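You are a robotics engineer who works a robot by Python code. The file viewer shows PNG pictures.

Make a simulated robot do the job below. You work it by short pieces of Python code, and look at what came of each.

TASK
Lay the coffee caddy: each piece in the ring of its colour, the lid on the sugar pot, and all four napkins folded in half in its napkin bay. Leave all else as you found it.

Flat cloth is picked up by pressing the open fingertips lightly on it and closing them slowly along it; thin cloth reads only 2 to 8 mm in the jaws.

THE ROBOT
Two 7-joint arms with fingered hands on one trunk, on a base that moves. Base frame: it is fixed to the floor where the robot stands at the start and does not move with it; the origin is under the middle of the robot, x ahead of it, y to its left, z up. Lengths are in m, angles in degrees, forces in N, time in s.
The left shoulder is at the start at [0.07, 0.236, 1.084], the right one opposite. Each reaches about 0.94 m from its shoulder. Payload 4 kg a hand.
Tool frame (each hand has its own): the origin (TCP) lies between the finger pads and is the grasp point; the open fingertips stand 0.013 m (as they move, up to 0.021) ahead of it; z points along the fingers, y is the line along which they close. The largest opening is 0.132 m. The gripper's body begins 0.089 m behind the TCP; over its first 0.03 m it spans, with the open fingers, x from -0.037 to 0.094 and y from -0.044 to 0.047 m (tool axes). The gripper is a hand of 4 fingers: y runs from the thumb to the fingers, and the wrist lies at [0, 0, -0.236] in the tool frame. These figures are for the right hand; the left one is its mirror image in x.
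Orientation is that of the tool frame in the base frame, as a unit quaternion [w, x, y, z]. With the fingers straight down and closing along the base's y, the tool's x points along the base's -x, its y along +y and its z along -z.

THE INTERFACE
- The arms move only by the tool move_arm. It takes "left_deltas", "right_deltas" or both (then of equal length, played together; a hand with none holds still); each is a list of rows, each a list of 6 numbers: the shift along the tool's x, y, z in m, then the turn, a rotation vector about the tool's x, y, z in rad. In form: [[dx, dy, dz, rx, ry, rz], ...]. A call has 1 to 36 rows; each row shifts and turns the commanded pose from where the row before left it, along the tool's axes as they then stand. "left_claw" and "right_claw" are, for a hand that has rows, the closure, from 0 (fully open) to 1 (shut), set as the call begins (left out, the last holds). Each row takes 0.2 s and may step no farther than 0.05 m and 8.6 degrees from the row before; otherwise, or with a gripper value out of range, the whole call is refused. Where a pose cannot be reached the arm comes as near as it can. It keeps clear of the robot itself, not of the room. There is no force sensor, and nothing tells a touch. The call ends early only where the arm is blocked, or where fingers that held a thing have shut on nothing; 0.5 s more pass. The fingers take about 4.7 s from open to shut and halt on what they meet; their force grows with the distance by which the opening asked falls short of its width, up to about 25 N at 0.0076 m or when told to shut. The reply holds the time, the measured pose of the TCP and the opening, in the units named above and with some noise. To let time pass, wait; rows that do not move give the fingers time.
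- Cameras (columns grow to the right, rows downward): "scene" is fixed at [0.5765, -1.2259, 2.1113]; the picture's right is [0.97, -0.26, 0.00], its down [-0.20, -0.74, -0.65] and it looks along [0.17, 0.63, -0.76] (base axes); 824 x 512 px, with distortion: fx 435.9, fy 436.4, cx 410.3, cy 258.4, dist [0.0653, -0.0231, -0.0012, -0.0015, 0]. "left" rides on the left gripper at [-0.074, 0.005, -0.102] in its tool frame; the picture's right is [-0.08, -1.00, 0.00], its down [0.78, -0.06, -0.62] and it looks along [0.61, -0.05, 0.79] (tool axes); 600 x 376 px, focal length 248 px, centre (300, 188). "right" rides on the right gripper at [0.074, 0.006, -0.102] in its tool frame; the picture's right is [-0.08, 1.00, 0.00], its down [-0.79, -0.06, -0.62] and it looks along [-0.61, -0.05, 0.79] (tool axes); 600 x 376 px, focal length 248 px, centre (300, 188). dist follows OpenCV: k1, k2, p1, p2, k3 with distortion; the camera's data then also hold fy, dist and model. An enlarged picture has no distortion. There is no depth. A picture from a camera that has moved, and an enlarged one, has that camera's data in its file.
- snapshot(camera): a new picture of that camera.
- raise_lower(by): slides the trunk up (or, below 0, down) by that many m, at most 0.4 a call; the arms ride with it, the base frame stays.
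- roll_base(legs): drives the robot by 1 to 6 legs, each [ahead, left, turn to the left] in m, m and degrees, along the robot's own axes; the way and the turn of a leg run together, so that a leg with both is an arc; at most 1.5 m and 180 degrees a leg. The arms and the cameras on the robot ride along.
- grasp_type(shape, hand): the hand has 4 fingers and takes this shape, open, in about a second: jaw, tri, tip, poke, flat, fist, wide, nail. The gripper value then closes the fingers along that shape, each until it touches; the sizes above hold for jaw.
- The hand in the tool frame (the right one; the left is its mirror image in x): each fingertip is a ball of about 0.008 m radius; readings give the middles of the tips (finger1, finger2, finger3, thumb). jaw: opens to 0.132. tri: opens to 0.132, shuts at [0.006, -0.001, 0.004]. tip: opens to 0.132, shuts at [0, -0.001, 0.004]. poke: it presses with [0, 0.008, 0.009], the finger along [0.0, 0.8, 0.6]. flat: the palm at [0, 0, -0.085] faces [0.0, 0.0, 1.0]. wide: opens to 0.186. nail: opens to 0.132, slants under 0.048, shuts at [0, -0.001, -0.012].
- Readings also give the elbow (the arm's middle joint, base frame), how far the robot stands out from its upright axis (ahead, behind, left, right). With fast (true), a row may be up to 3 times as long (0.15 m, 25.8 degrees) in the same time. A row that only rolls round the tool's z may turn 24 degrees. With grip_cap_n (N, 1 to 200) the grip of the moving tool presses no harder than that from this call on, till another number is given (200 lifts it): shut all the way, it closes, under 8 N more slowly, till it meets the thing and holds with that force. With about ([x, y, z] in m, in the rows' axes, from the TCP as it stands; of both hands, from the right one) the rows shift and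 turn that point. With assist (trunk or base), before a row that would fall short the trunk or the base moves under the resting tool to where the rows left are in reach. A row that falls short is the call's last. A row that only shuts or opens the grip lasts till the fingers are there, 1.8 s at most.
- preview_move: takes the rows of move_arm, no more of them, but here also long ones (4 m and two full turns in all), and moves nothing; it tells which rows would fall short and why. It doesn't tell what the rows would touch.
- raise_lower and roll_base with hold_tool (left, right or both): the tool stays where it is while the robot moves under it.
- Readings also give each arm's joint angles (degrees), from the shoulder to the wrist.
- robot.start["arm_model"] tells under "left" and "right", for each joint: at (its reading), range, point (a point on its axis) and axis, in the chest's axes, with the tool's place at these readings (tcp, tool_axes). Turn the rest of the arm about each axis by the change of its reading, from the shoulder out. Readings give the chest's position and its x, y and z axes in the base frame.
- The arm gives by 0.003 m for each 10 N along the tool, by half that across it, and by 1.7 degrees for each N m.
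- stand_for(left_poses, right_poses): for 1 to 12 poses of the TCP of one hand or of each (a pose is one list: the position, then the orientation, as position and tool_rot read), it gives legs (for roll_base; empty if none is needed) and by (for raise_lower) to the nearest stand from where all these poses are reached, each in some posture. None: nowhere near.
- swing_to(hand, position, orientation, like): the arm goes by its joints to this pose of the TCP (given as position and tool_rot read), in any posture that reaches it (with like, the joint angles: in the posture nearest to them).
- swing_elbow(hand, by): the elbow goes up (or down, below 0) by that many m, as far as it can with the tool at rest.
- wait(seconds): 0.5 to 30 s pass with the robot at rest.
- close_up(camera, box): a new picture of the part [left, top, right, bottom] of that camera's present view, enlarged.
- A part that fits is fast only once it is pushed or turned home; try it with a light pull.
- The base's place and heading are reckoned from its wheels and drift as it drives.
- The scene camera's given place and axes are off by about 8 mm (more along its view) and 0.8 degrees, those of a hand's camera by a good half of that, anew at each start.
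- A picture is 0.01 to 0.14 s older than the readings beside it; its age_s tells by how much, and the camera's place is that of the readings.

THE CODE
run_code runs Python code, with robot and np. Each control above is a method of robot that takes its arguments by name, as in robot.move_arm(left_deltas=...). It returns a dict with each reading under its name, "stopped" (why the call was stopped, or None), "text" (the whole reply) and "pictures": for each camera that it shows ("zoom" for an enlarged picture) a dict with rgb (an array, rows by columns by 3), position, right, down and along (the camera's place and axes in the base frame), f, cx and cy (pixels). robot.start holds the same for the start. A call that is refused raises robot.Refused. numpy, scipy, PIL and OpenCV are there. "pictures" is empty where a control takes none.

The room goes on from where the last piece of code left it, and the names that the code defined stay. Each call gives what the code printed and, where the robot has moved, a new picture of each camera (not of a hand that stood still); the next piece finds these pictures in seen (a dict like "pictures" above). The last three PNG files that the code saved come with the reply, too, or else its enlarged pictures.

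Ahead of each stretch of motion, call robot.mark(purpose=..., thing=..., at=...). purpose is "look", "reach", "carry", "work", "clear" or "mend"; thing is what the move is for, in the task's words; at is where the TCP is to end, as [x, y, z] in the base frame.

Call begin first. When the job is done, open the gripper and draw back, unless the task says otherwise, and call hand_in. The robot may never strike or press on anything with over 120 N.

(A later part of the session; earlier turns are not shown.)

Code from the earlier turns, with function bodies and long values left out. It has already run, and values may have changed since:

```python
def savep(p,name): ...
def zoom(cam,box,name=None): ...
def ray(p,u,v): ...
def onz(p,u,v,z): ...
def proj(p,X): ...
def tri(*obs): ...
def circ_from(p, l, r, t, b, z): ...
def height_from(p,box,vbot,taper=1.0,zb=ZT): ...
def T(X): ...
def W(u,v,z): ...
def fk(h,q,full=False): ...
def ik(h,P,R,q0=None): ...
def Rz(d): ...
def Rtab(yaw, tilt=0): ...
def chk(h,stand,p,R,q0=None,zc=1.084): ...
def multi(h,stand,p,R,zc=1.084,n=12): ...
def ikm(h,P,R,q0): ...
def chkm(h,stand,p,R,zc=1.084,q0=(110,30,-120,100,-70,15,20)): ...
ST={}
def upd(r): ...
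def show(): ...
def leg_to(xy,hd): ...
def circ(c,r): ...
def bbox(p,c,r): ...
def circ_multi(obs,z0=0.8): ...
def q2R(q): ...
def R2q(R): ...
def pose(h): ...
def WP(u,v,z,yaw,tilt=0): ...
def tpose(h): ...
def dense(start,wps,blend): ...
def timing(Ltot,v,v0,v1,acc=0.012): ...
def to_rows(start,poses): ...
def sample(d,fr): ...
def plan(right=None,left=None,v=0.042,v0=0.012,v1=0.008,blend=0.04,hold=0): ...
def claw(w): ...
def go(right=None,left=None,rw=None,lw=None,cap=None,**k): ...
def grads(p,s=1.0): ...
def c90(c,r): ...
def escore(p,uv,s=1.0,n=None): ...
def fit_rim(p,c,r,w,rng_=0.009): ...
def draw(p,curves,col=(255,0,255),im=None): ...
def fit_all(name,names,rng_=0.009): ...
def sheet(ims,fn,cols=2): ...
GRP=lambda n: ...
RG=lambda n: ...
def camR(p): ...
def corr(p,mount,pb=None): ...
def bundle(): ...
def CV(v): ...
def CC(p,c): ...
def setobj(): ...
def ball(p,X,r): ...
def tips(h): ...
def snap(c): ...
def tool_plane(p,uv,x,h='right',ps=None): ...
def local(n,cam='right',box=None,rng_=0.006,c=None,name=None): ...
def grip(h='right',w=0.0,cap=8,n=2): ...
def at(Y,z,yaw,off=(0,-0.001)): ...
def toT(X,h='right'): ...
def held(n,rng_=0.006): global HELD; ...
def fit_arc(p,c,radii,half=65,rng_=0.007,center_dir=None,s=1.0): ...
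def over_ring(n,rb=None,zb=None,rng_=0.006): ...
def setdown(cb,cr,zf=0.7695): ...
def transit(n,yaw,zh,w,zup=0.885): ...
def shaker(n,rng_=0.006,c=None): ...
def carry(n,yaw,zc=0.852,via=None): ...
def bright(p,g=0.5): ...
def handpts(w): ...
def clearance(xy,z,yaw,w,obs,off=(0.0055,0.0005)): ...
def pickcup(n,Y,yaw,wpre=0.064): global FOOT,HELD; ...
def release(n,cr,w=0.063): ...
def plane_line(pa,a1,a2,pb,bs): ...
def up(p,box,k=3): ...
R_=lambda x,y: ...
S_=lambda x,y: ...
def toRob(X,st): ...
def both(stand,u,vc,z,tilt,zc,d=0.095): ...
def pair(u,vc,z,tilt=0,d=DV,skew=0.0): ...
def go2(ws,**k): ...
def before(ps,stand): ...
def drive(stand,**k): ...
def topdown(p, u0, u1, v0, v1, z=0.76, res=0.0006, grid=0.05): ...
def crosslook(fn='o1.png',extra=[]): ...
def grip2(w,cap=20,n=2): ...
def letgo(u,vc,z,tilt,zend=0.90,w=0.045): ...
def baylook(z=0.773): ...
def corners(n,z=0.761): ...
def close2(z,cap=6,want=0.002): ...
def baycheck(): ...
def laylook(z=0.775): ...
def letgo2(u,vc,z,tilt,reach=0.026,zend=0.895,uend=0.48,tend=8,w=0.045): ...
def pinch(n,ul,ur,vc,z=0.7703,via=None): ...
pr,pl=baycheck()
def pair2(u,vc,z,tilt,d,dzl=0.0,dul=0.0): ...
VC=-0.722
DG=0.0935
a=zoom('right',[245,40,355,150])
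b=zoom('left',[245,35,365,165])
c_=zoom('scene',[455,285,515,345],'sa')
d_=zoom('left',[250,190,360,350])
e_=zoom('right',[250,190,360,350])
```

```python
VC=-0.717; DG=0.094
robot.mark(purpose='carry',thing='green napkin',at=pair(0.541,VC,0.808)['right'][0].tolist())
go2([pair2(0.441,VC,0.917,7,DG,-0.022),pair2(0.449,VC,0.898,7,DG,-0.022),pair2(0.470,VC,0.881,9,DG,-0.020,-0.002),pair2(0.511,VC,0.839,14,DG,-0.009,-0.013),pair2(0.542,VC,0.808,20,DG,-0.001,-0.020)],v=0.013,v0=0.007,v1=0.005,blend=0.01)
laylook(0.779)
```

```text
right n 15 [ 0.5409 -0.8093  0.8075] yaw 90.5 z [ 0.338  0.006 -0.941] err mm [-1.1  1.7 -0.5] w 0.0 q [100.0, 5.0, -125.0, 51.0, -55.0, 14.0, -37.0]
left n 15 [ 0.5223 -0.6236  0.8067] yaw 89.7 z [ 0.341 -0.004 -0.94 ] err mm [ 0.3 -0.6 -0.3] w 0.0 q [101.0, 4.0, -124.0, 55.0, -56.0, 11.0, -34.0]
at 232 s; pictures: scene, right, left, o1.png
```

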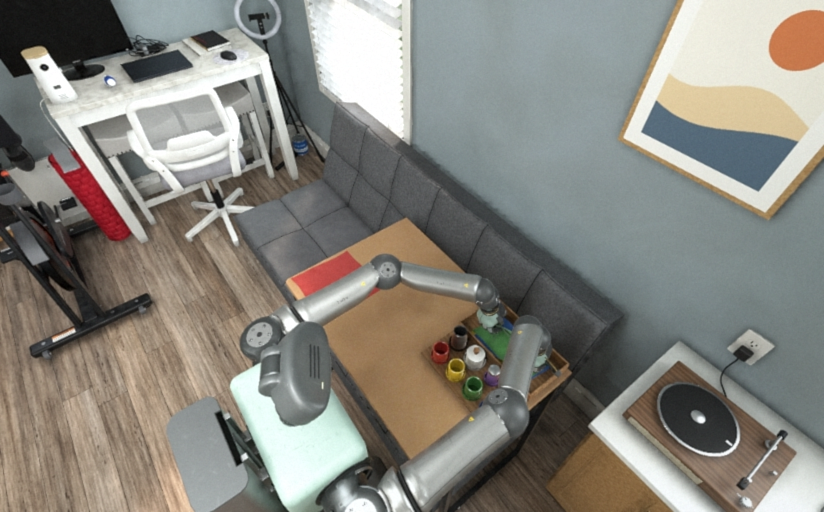

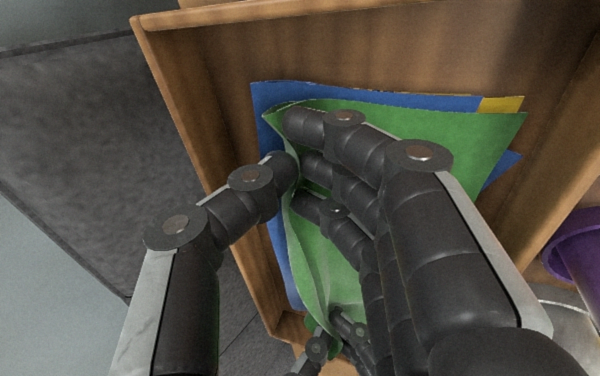

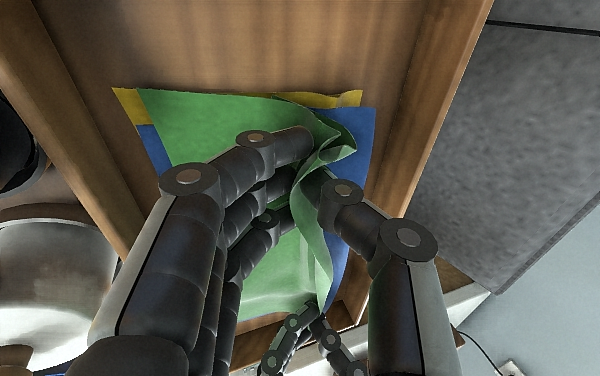

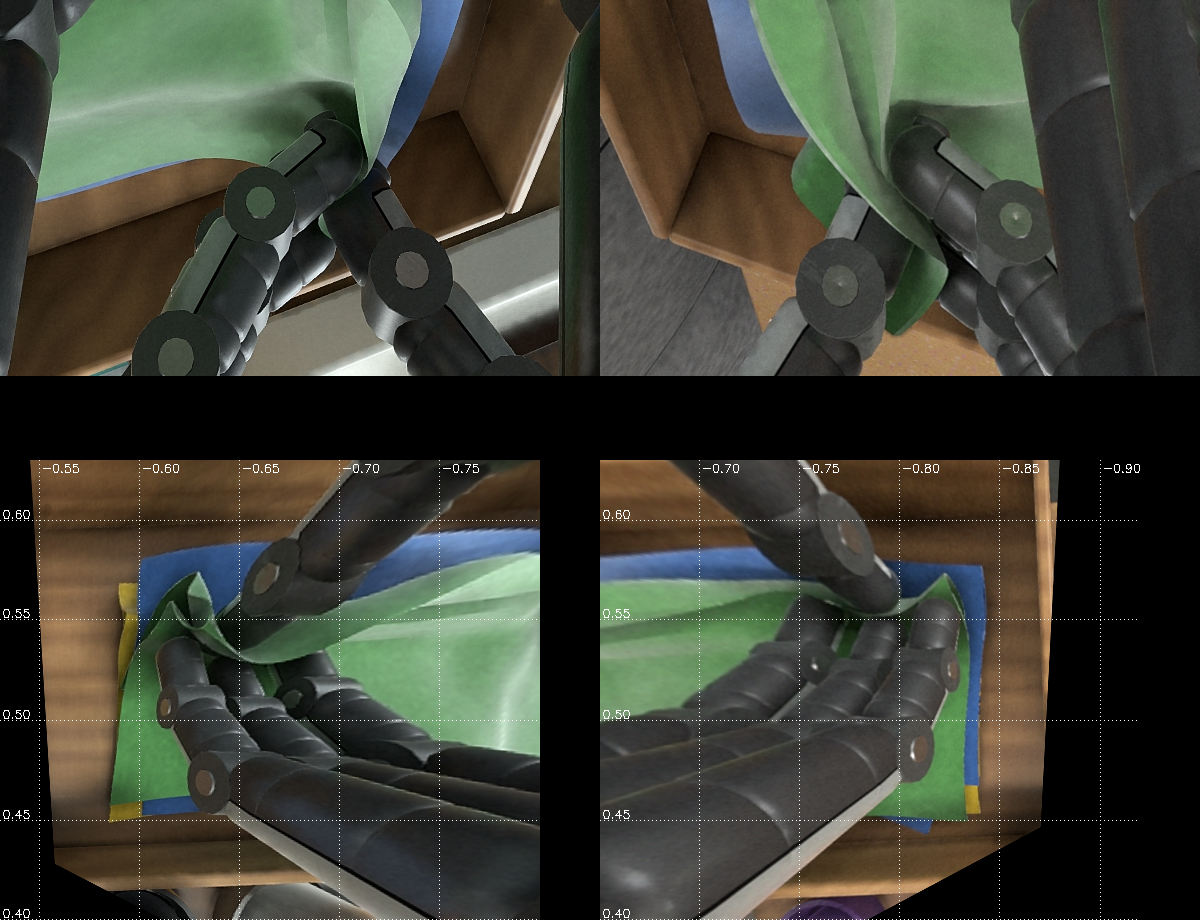

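```python
a=zoom('right',[245,70,545,200]); b=zoom('left',[110,70,390,200]); c_=zoom('left',[215,190,355,345]); d_=zoom('right',[260,190,390,355]); e_=zoom('scene',[465,305,520,362]); f_=zoom('scene',[505,345,557,397])
sheet([bright(x,0.75)['rgb'] for x in (a,b,c_,d_,e_,f_)],'o1.png')
```

```text
at 232 s; pictures: o1.png
```

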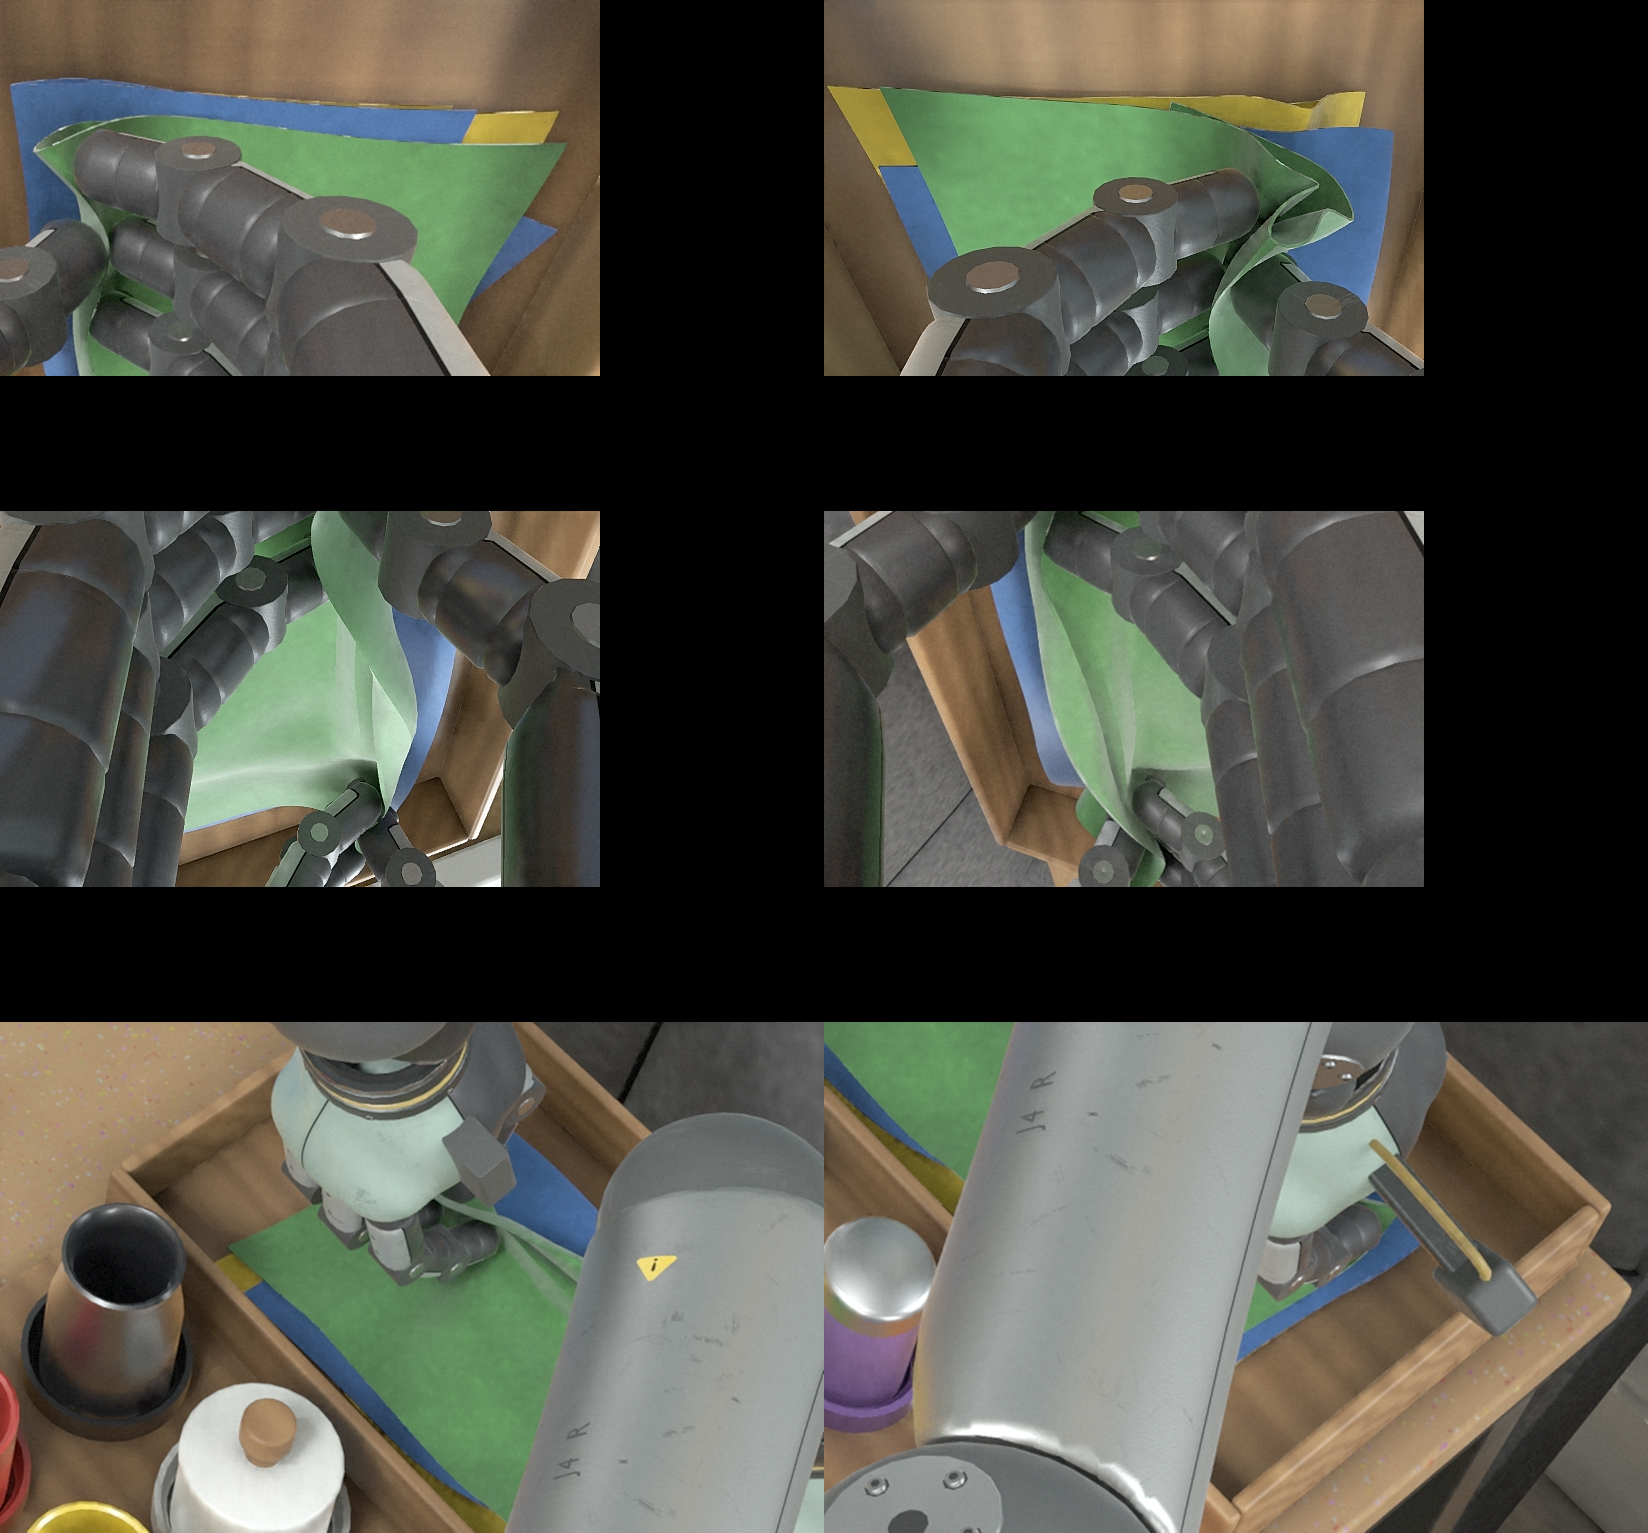

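```python
pl=CC(seen['left'],'left'); print('lower left corner',T(onz(pl,272,93,0.778)),'top',T(onz(pl,135,88,0.778)))
robot.mark(purpose='mend',thing='green napkin',at=pair(0.46,VC,0.925)['right'][0].tolist())
VC=-0.728
go2([pair2(0.505,-0.72,0.865,13,DG,-0.012,-0.008),pair2(0.470,VC,0.925,4,DG,-0.022)],v=0.016,v0=0.008,v1=0.006,blend=0.02)
HG={'a':CC(zoom('right',[240,40,350,150]),'right'),'b':CC(zoom('left',[245,35,365,165]),'left'),'c':CC(zoom('left',[250,170,360,350]),'left'),'d':CC(zoom('right',[245,170,365,340]),'right'),'e':CC(zoom('scene',[460,285,520,345]),'scene'),'f':CC(zoom('scene',[505,335,560,390]),'scene')}
sheet([bright(x,0.75)['rgb'] for x in HG.values()],'o1.png')
```

```text
lower left corner [ 0.516  -0.5893  0.778 ] top [ 0.4569 -0.585   0.778 ]
right n 10 [ 0.47   -0.8226  0.9247] yaw 90.0 z [ 0.068  0.001 -0.998] err mm [-0.  -0.6 -0.3] w 0.0 q [112.0, 3.0, -126.0, 48.0, -76.0, 37.0, -46.0]
left n 10 [ 0.4713 -0.6341  0.9037] yaw 89.8 z [ 0.072  0.001 -0.997] err mm [ 1.3 -0.1  0.7] w 0.0 q [109.0, -6.0, -129.0, 40.0, -74.0, 40.0, -44.0]
at 236 s; pictures: scene, right, left, o1.png
```

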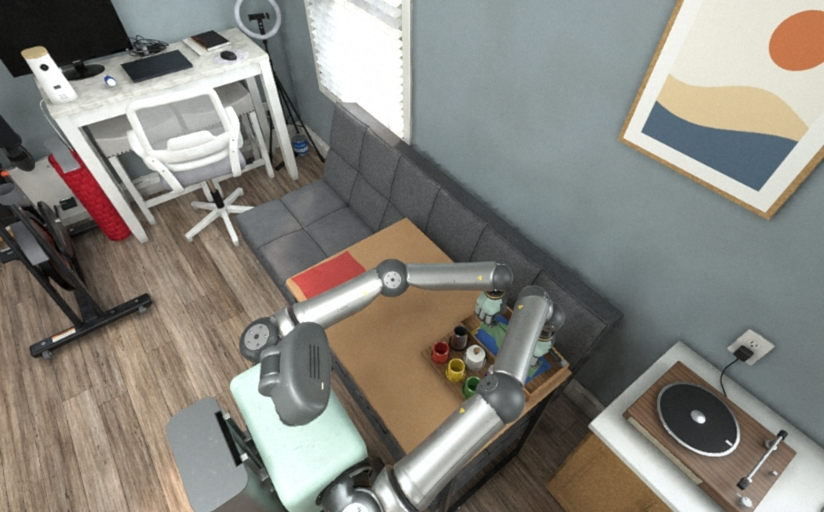

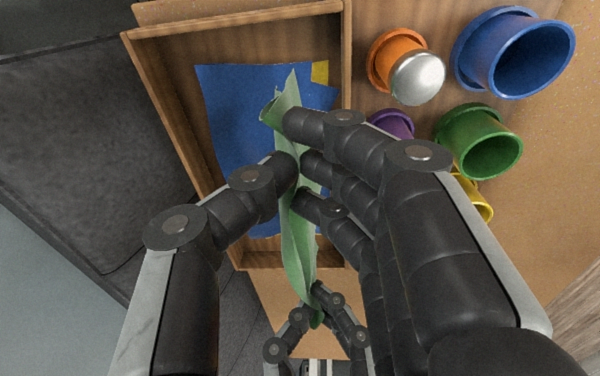

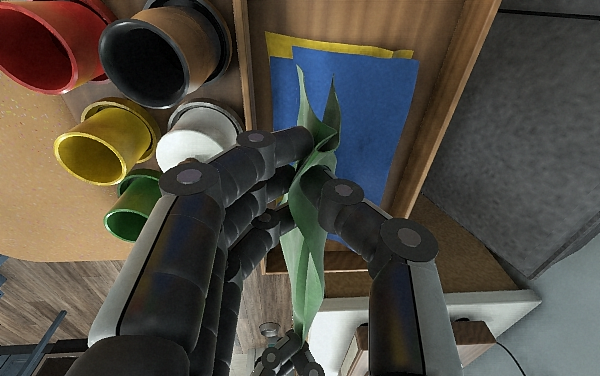

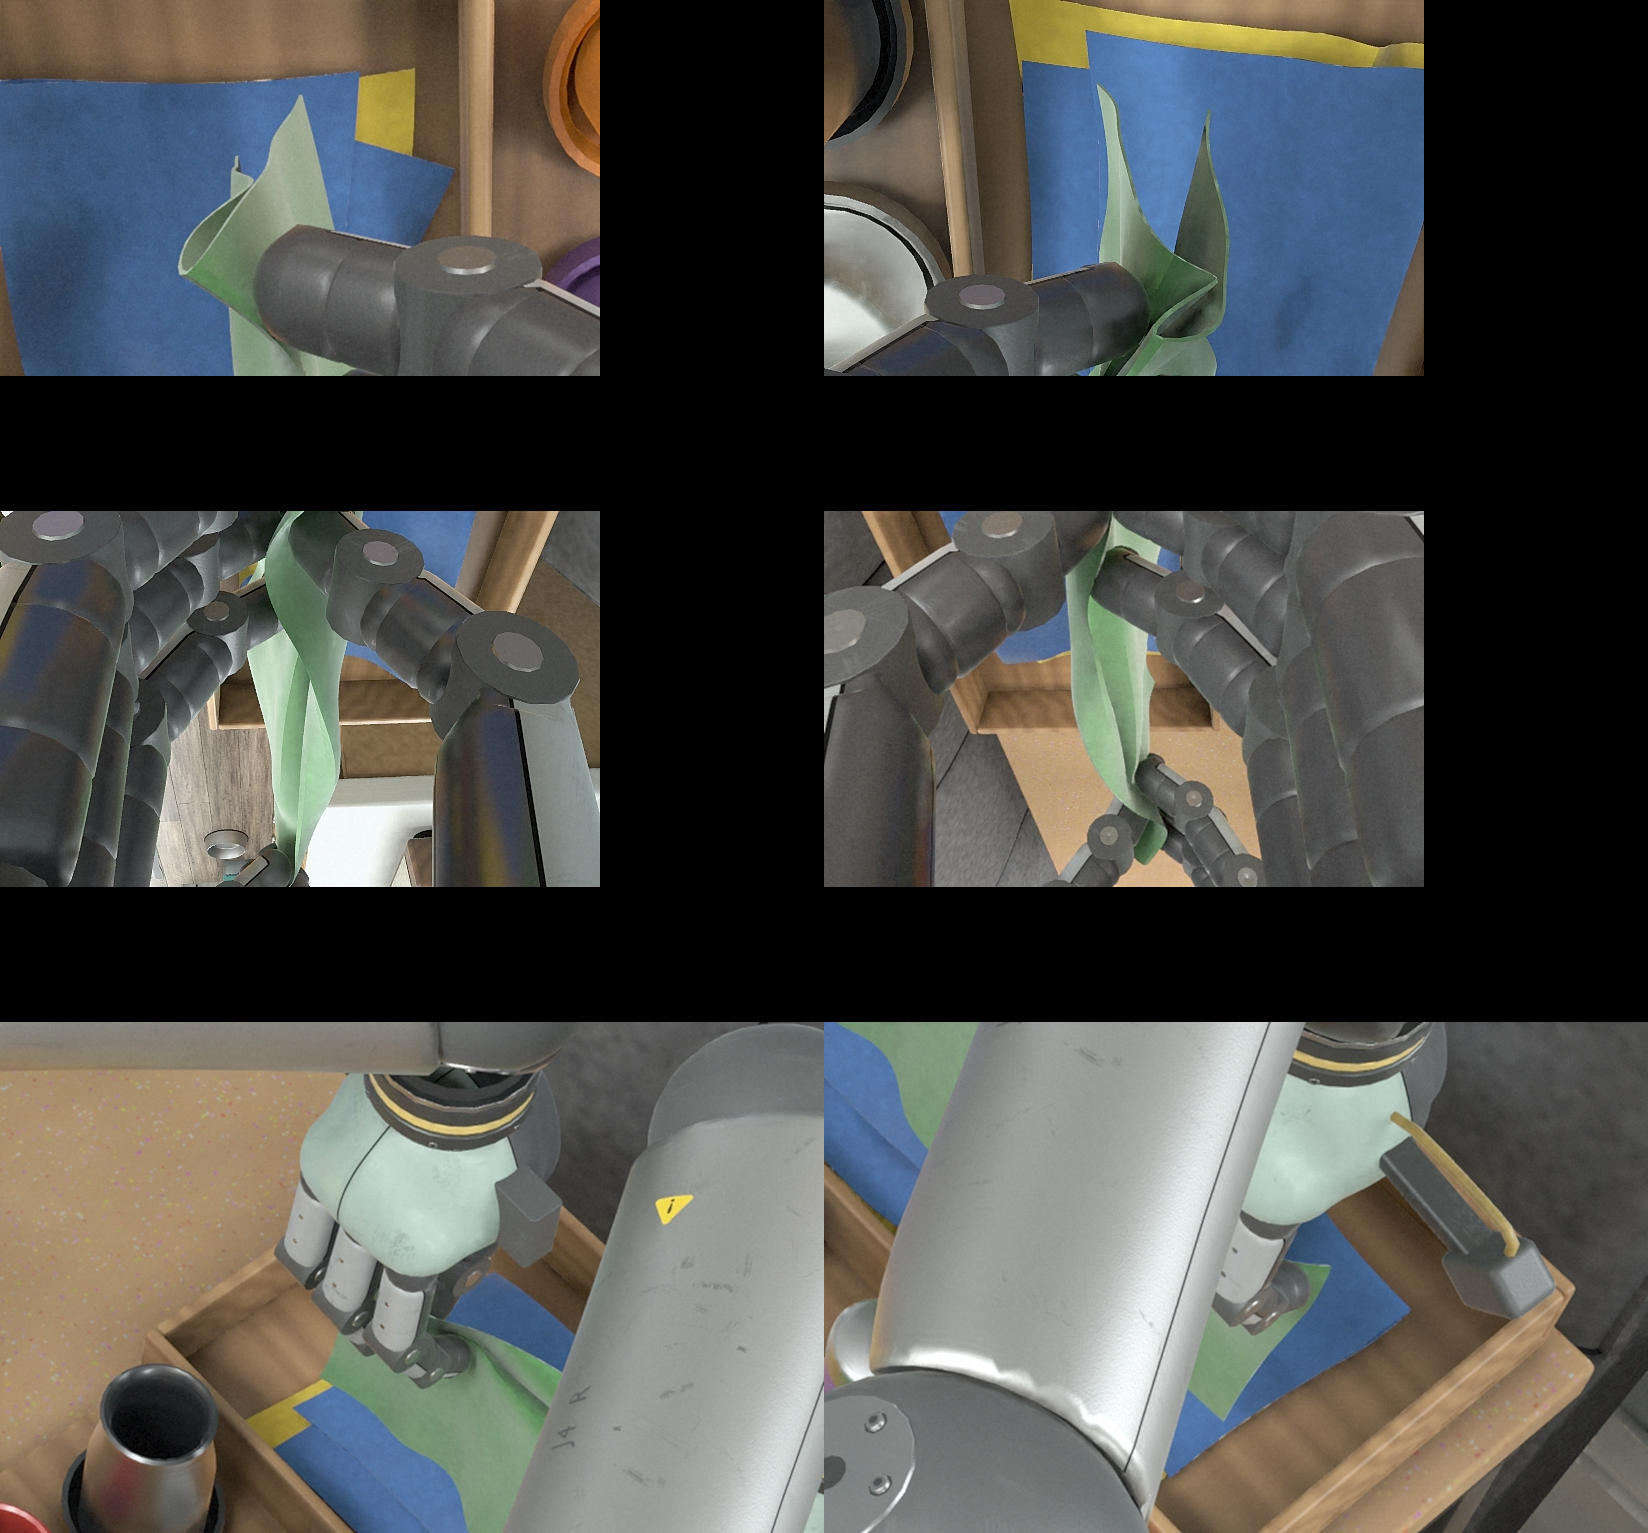

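```python
VC=-0.718
ws=[pair2(0.53,VC,0.930,19,DG,-0.022),pair2(0.580,VC,0.928,30,DG,-0.022),pair2(0.577,VC,0.898,29,DG,-0.022),pair2(0.559,VC,0.879,25,DG,-0.020,0.002),pair2(0.522,VC,0.843,15,DG,-0.010,0.010),pair2(0.492,VC,0.813,8,DG,-0.003,0.016)]
kw=dict(v=0.015,v0=0.008,v1=0.005,blend=0.01)
t_=robot.preview_move(**plan(left=[w['left'] for w in ws],right=[w['right'] for w in ws],**kw))['text'].split('\n')[0]; print(t_)
robot.mark(purpose='mend',thing='green napkin',at=ws[-1]['right'][0].tolist())
if 'every row' in t_:
    go2(ws,**kw)
    pr,pl=CC(snap('right'),'right'),CC(snap('left'),'left')
    crosslook(extra=[topdown(pl,0.40,0.63,-0.80,-0.53,z=0.781,res=0.0005),topdown(pr,0.40,0.63,-0.92,-0.65,z=0.781,res=0.0005)])
```

```text
every row is in reach
right n 21 [ 0.4926 -0.8124  0.813 ] yaw 90.1 z [ 0.139 -0.001 -0.99 ] err mm [ 0.6 -0.4  0. ] w 0.0 q [102.0, 3.0, -126.0, 48.0, -64.0, 26.0, -40.0]
left n 21 [ 0.5086 -0.6238  0.8092] yaw 90.1 z [ 0.144 -0.002 -0.99 ] err mm [ 0.6  0.2 -0.8] w 0.0 q [98.0, -8.0, -131.0, 31.0, -65.0, 34.0, -44.0]
at 241 s; pictures: scene, right, left, o1.png
```

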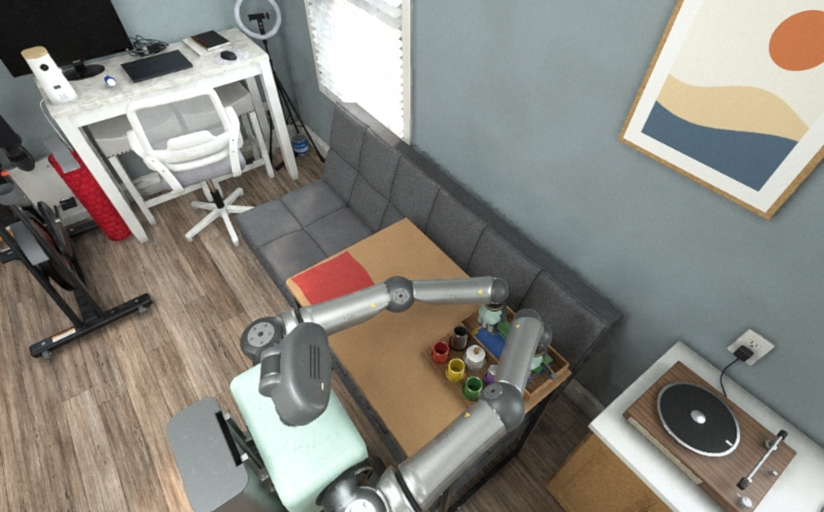

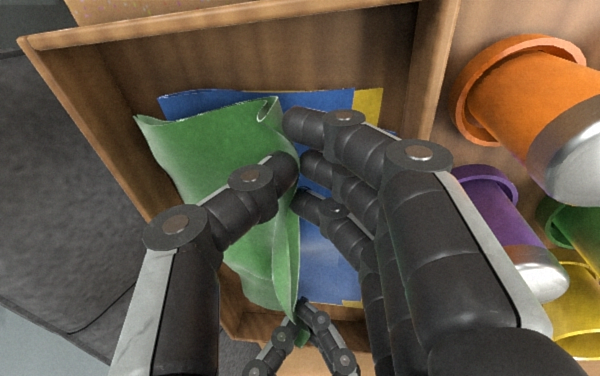

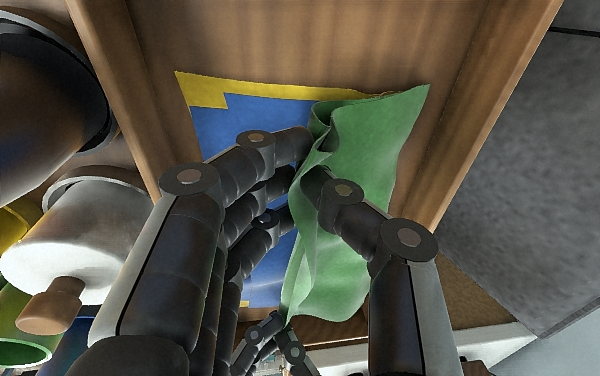

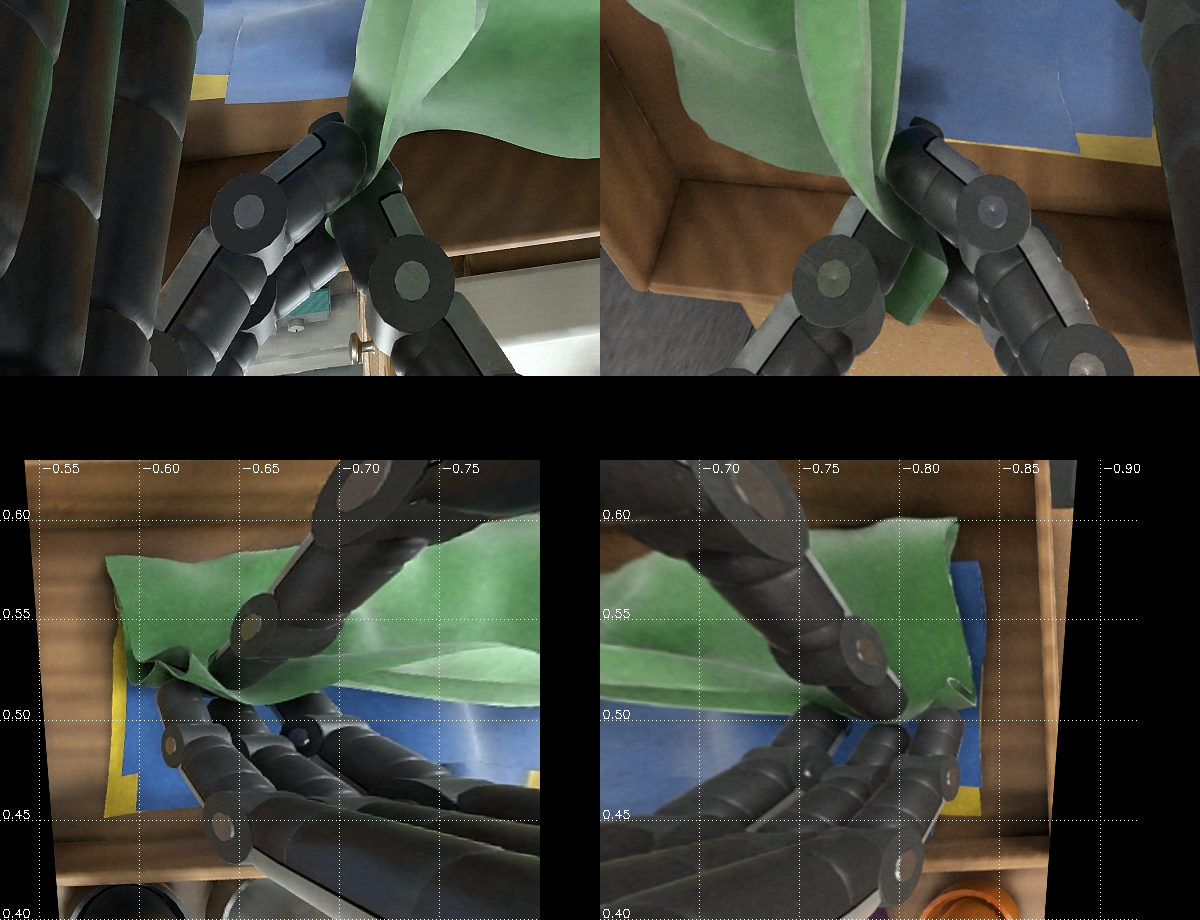

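```python
a=zoom('right',[120,80,300,190]); b=zoom('left',[295,70,445,190]); c_=zoom('left',[270,200,390,335]); d_=zoom('right',[205,200,320,330]); e_=zoom('scene',[475,300,525,350]); f_=zoom('scene',[515,345,562,392])
sheet([bright(x,0.7)['rgb'] for x in (a,b,c_,d_,e_,f_)],'o1.png')
```

```text
at 241 s; pictures: o1.png
```

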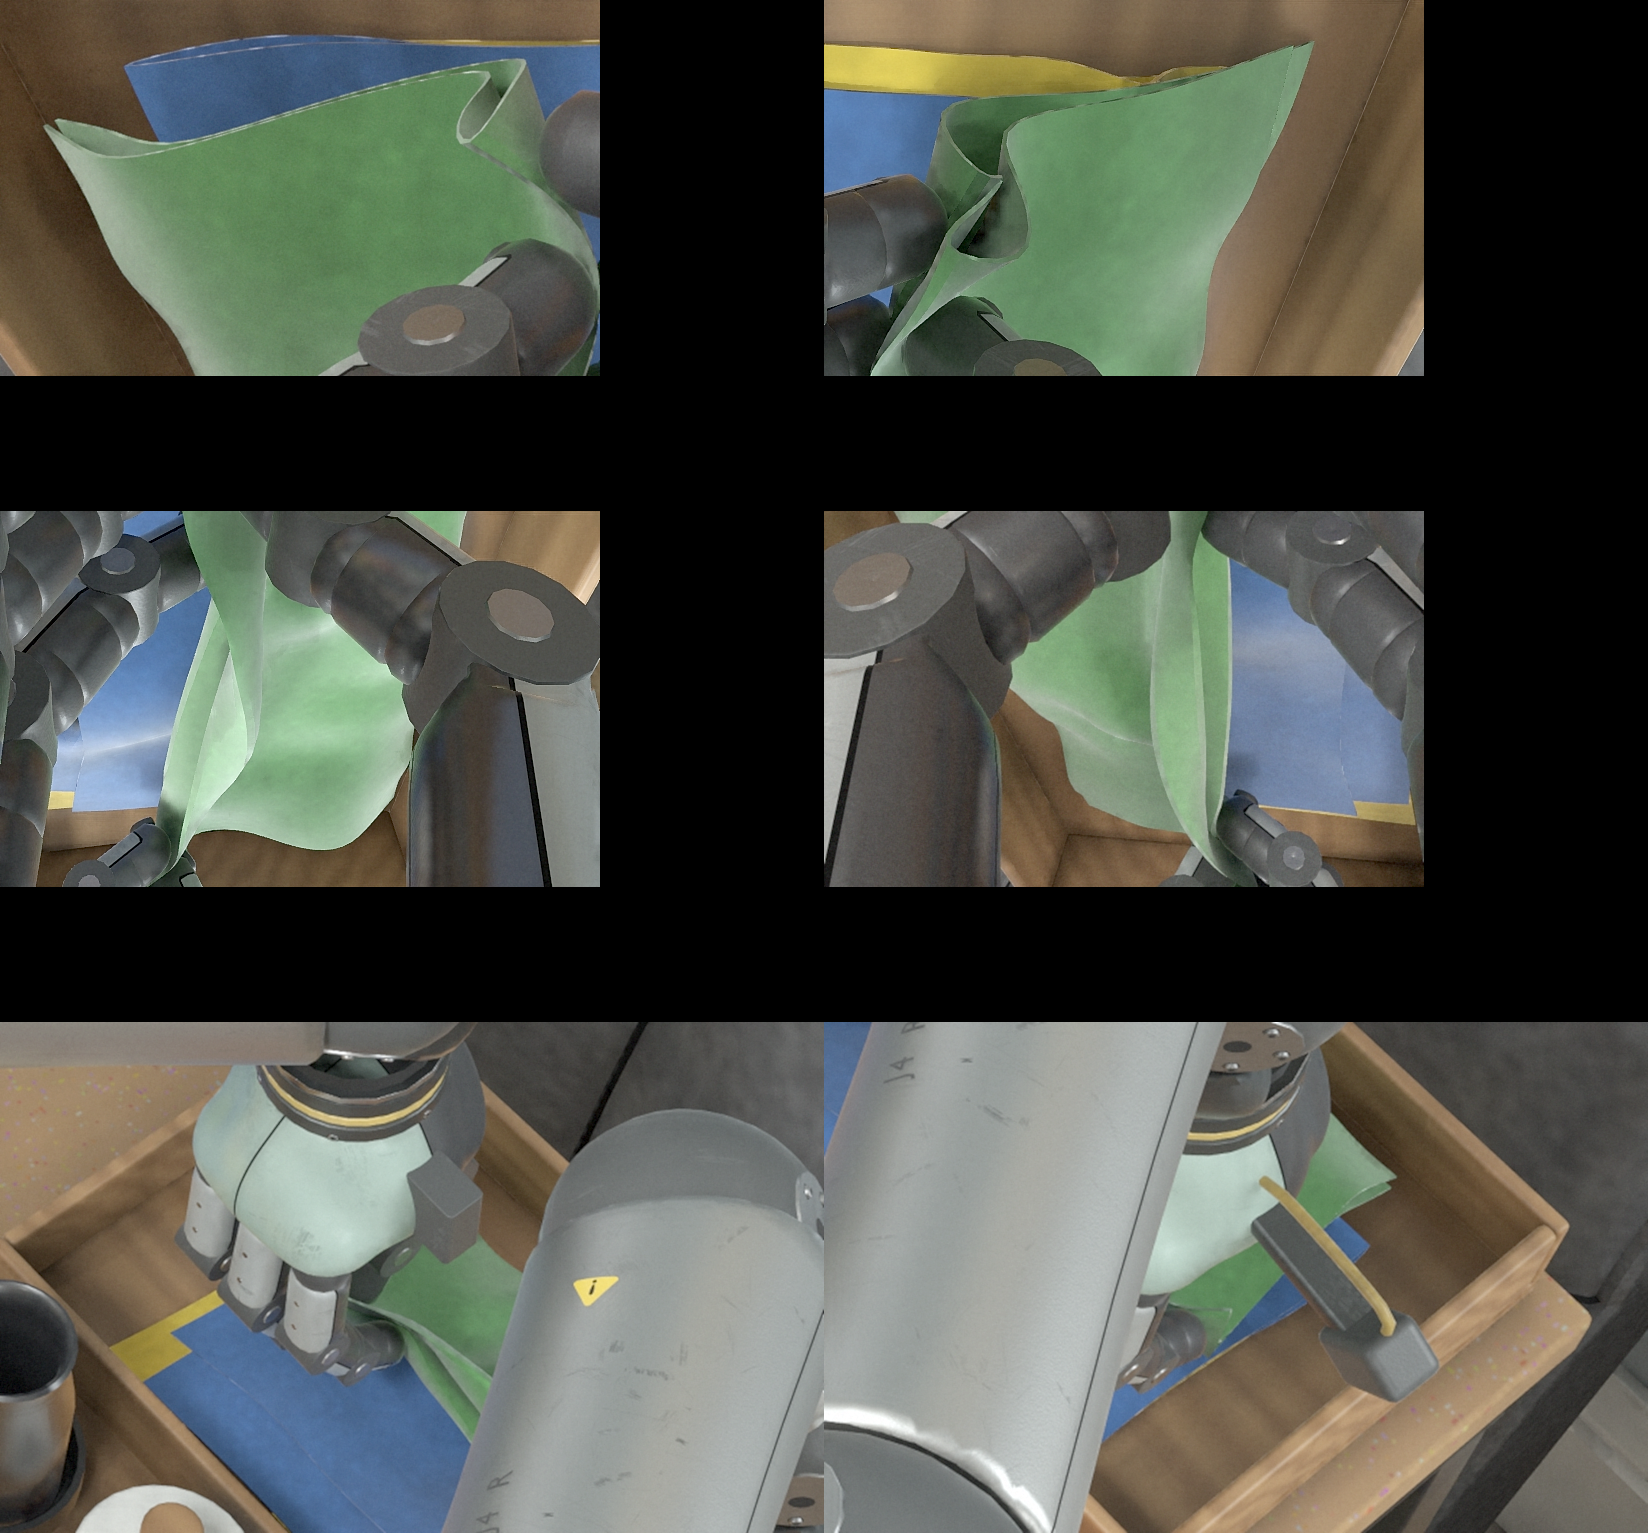

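```python
def LR(ul,zl,tl,ur,zr,tr): return dict(left=WP(ul,VC+DG,zl,90,tl),right=WP(ur,VC-DG,zr,90,tr))
go2([LR(0.498,0.803,6,0.482,0.806,3.5)],v=0.007,v0=0.005,v1=0.004)
robot.mark(purpose='clear',thing='green napkin',at=pair(0.46,VC,0.90)['right'][0].tolist())
seq=[(0,0),(-0.0005,0.0005),(-0.002,0.002),(-0.004,0.004),(-0.006,0.008),(-0.009,0.014),(-0.013,0.023),(-0.017,0.038),(-0.020,0.060),(-0.022,0.082),(-0.023,0.094)]
ws=[LR(0.498+1.6*a,0.803+b*1.03,6-b*15,0.482+a,0.806+b,3.5) for a,b in seq]
a={h+'_deltas':to_rows(pose(h),[w_[h] for w_ in ws]) for h in('left','right')}
t_=robot.preview_move(**a)['text'].split('\n')[0]; print(t_)
if 'every row' in t_:
    upd(robot.move_arm(**a,left_claw=claw(0.045),right_claw=claw(0.045),grip_cap_n=10)); print(tpose('left'),tpose('right'),ST['left_width'],ST['right_width'])
    baylook(0.782)
```

```text
right n 4 [ 0.4825 -0.8124  0.8062] yaw 89.8 z [ 0.067  0.002 -0.998] err mm [ 0.5 -0.4  0.2] w 0.0 q [100.0, 1.0, -128.0, 43.0, -66.0, 32.0, -42.0]
left n 4 [ 0.4965 -0.6237  0.8041] yaw 90.1 z [ 0.102  0.003 -0.995] err mm [-1.5  0.3  1.1] w 0.0 q [98.0, -8.0, -133.0, 32.0, -65.0, 36.0, -43.0]
every row is in reach
(array([ 0.4605, -0.6227,  0.8993]), 'yaw 90.1', 'z', array([ 0.077,  0.005, -0.997])) (array([ 0.4589, -0.8129,  0.9006]), 'yaw 89.8', 'z', array([ 0.062, -0.006, -0.998])) 0.0437 0.0445
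at 246 s; pictures: scene, right, left, o1.png
```

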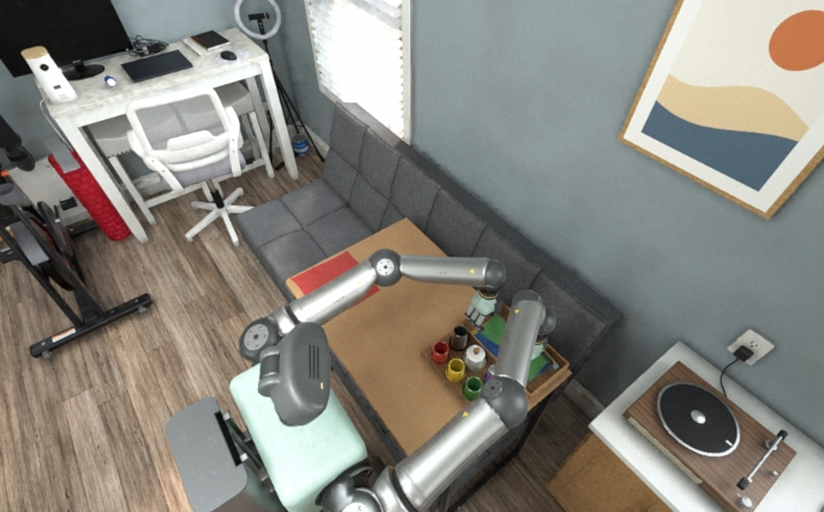

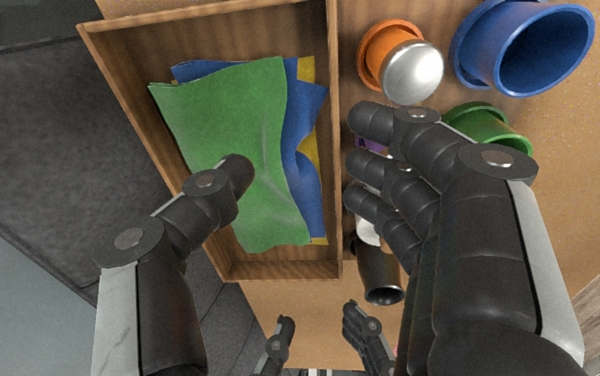

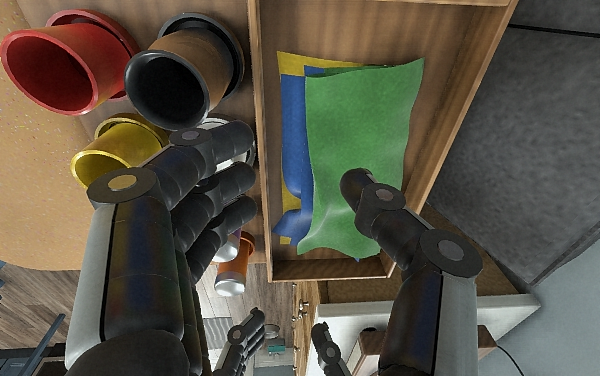

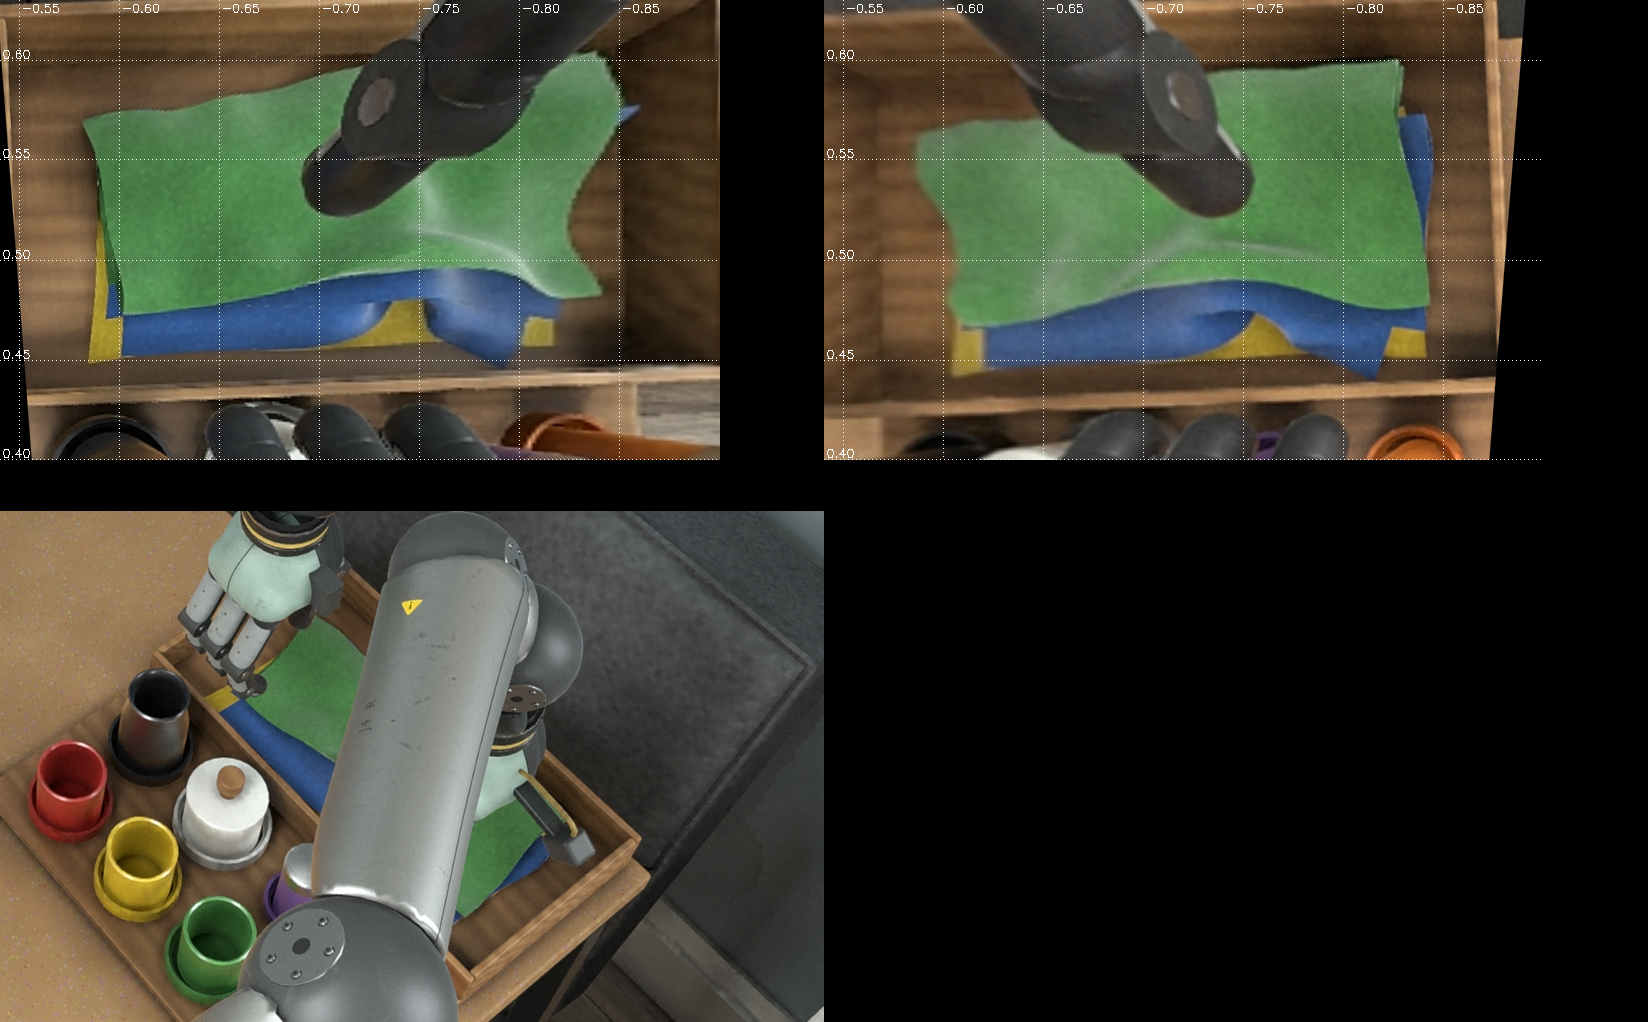

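```python
import inspect
print(tpose('left'),tpose('right'))
print({k:v for k,v in ST.items() if k not in ('text','pictures')})
```

```text
(array([ 0.4605, -0.6227,  0.8993]), 'yaw 90.1', 'z', array([ 0.077,  0.005, -0.997])) (array([ 0.4589, -0.8129,  0.9006]), 'yaw 89.8', 'z', array([ 0.062, -0.006, -0.998]))
{'stopped': None, 't': 246.0, 'left_position': [1.0244, -0.518, 0.8993], 'left_tool_rot': [-0.033, 0.822, -0.569, 0.02], 'left_width': 0.0437, 'left_shape': 'jaw', 'left_fingertips': [[-0.0226, 0.0304, 0.0051], [-0.0005, 0.0293, 0.0062], [0.0229, 0.0301, 0.0056], [0.0005, -0.0322, 0.0046]], 'left_joint angles': [109.6, -0.2, -122.8, 48.4, -74.9, 32.6, -41.8], 'left_elbow': [0.705, -0.5001, 1.228], 'right_position': [1.0895, -0.6967, 0.9006], 'right_tool_rot': [-0.024, 0.82, -0.571, 0.02], 'right_width': 0.0445, 'right_shape': 'jaw', 'right_fingertips': [[0.0235, 0.0312, 0.005], [0.0002, 0.0308, 0.0041], [-0.023, 0.03, 0.0068], [0.0003, -0.0314, 0.004]], 'right_joint angles': [111.0, 4.7, -123.6, 53.1, -74.4, 32.5, -41.5], 'right_elbow': [0.864, -0.9161, 1.2359], 'trunk travel left (down, up)': [-0.606, 0.334], 'robot x, y, heading': [0.4054, -0.839, 21.0], 'stands out': [0.76, 0.29, 0.3, 0.32], 'chest position': [0.4091, -0.8371, 1.1273], 'chest axes': [[0.9332, 0.3594, -0.0048], [-0.3594, 0.9332, 0.0003], [0.0046, 0.0014, 1.0]], 'arm_model': {'left': {'at': [134.41, -3.85, -113.46, 87.69, -64.15, 44.93, -87.28], 'range': [[-66.0, 170.0], [-23.0, 147.0], [-147.0, 147.0], [2.0, 144.0], [-84.0, 84.0], [-115.0, 115.0], [-172.0, 172.0]], 'point': [[0.0669, 0.1644, 0.0001], [0.0669, 0.2377, 0.0], [0.141, 0.2308, 0.073], [0.3212, 0.1861, 0.2331], [0.4172, -0.072, 0.1724], [0.473, -0.0754, 0.1173], [0.4735, -0.076, 0.0623]], 'axis': [[0.0, -1.0, 0.002], [-0.7018, 0.0014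, 0.7124], [-0.7107, 0.0658, -0.7004], [0.6628, 0.396, -0.6355], [-0.7007, 0.0288, -0.7129], [0.0514, 0.9986, -0.0102], [-0.0089, 0.0107, 0.9999]], 'slides': [False, False, False, False, False, False, False], 'tcp': [0.4751, -0.0779, -0.119], 'tool_axes': [[-1.0, 0.0038, -0.0089], [0.0039, 0.9999, -0.0106], [0.0089, -0.0107, -0.9999]]}, 'right': {'at': [-3.45, 129.74, 6.65, 112.47, -74.68, 37.08, 31.15], 'range': [[-66.0, 170.0], [-23.0, 147.0], [-147.0, 147.0], [2.0, 144.0], [-84.0, 84.0], [-115.0, 115.0], [-172.0, 172.0]], 'point': [[0.0669, -0.1601, 0.0008], [0.0669, -0.2334, 0.0009], [0.0707, -0.3134, 0.0676], [0.1109, -0.4977, 0.2241], [0.3781, -0.4177, 0.1828], [0.4023, -0.4584, 0.1202], [0.4021, -0.4585, 0.0652]], 'axis': [[0.0, -1.0, 0.002], [-0.9984, 0.0001, 0.0574], [0.0367, -0.7677, 0.6397], [-0.0717, 0.6365, 0.7679], [0.4149, -0.6811, 0.6033], [0.8558, 0.5172, -0.0046], [-0.0037, -0.0028, -1.0]], 'slides': [False, False, False, False, False, False, False], 'tcp': [0.4015, -0.4591, -0.1161], 'tool_axes': [[-1.0, 0.0, 0.0037], [0.0, 1.0, -0.0028], [-0.0037, -0.0028, -1.0]]}}, "left joints allow a turn about the tool's z of": [150.0, -220.0], "right joints allow a turn about the tool's z of": [220.0, -150.0]}
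at 246 s; pictures: none, as the robot has not moved
```

```python
baylook(0.78)
s=snap('scene'); savep(s,'s_full.png')
ps=CC(zoom('scene',[330,180,530,305],'s_red'),'scene')
```

```text
at 246 s; pictures: o1.png, s_full.png, s_red.png
```

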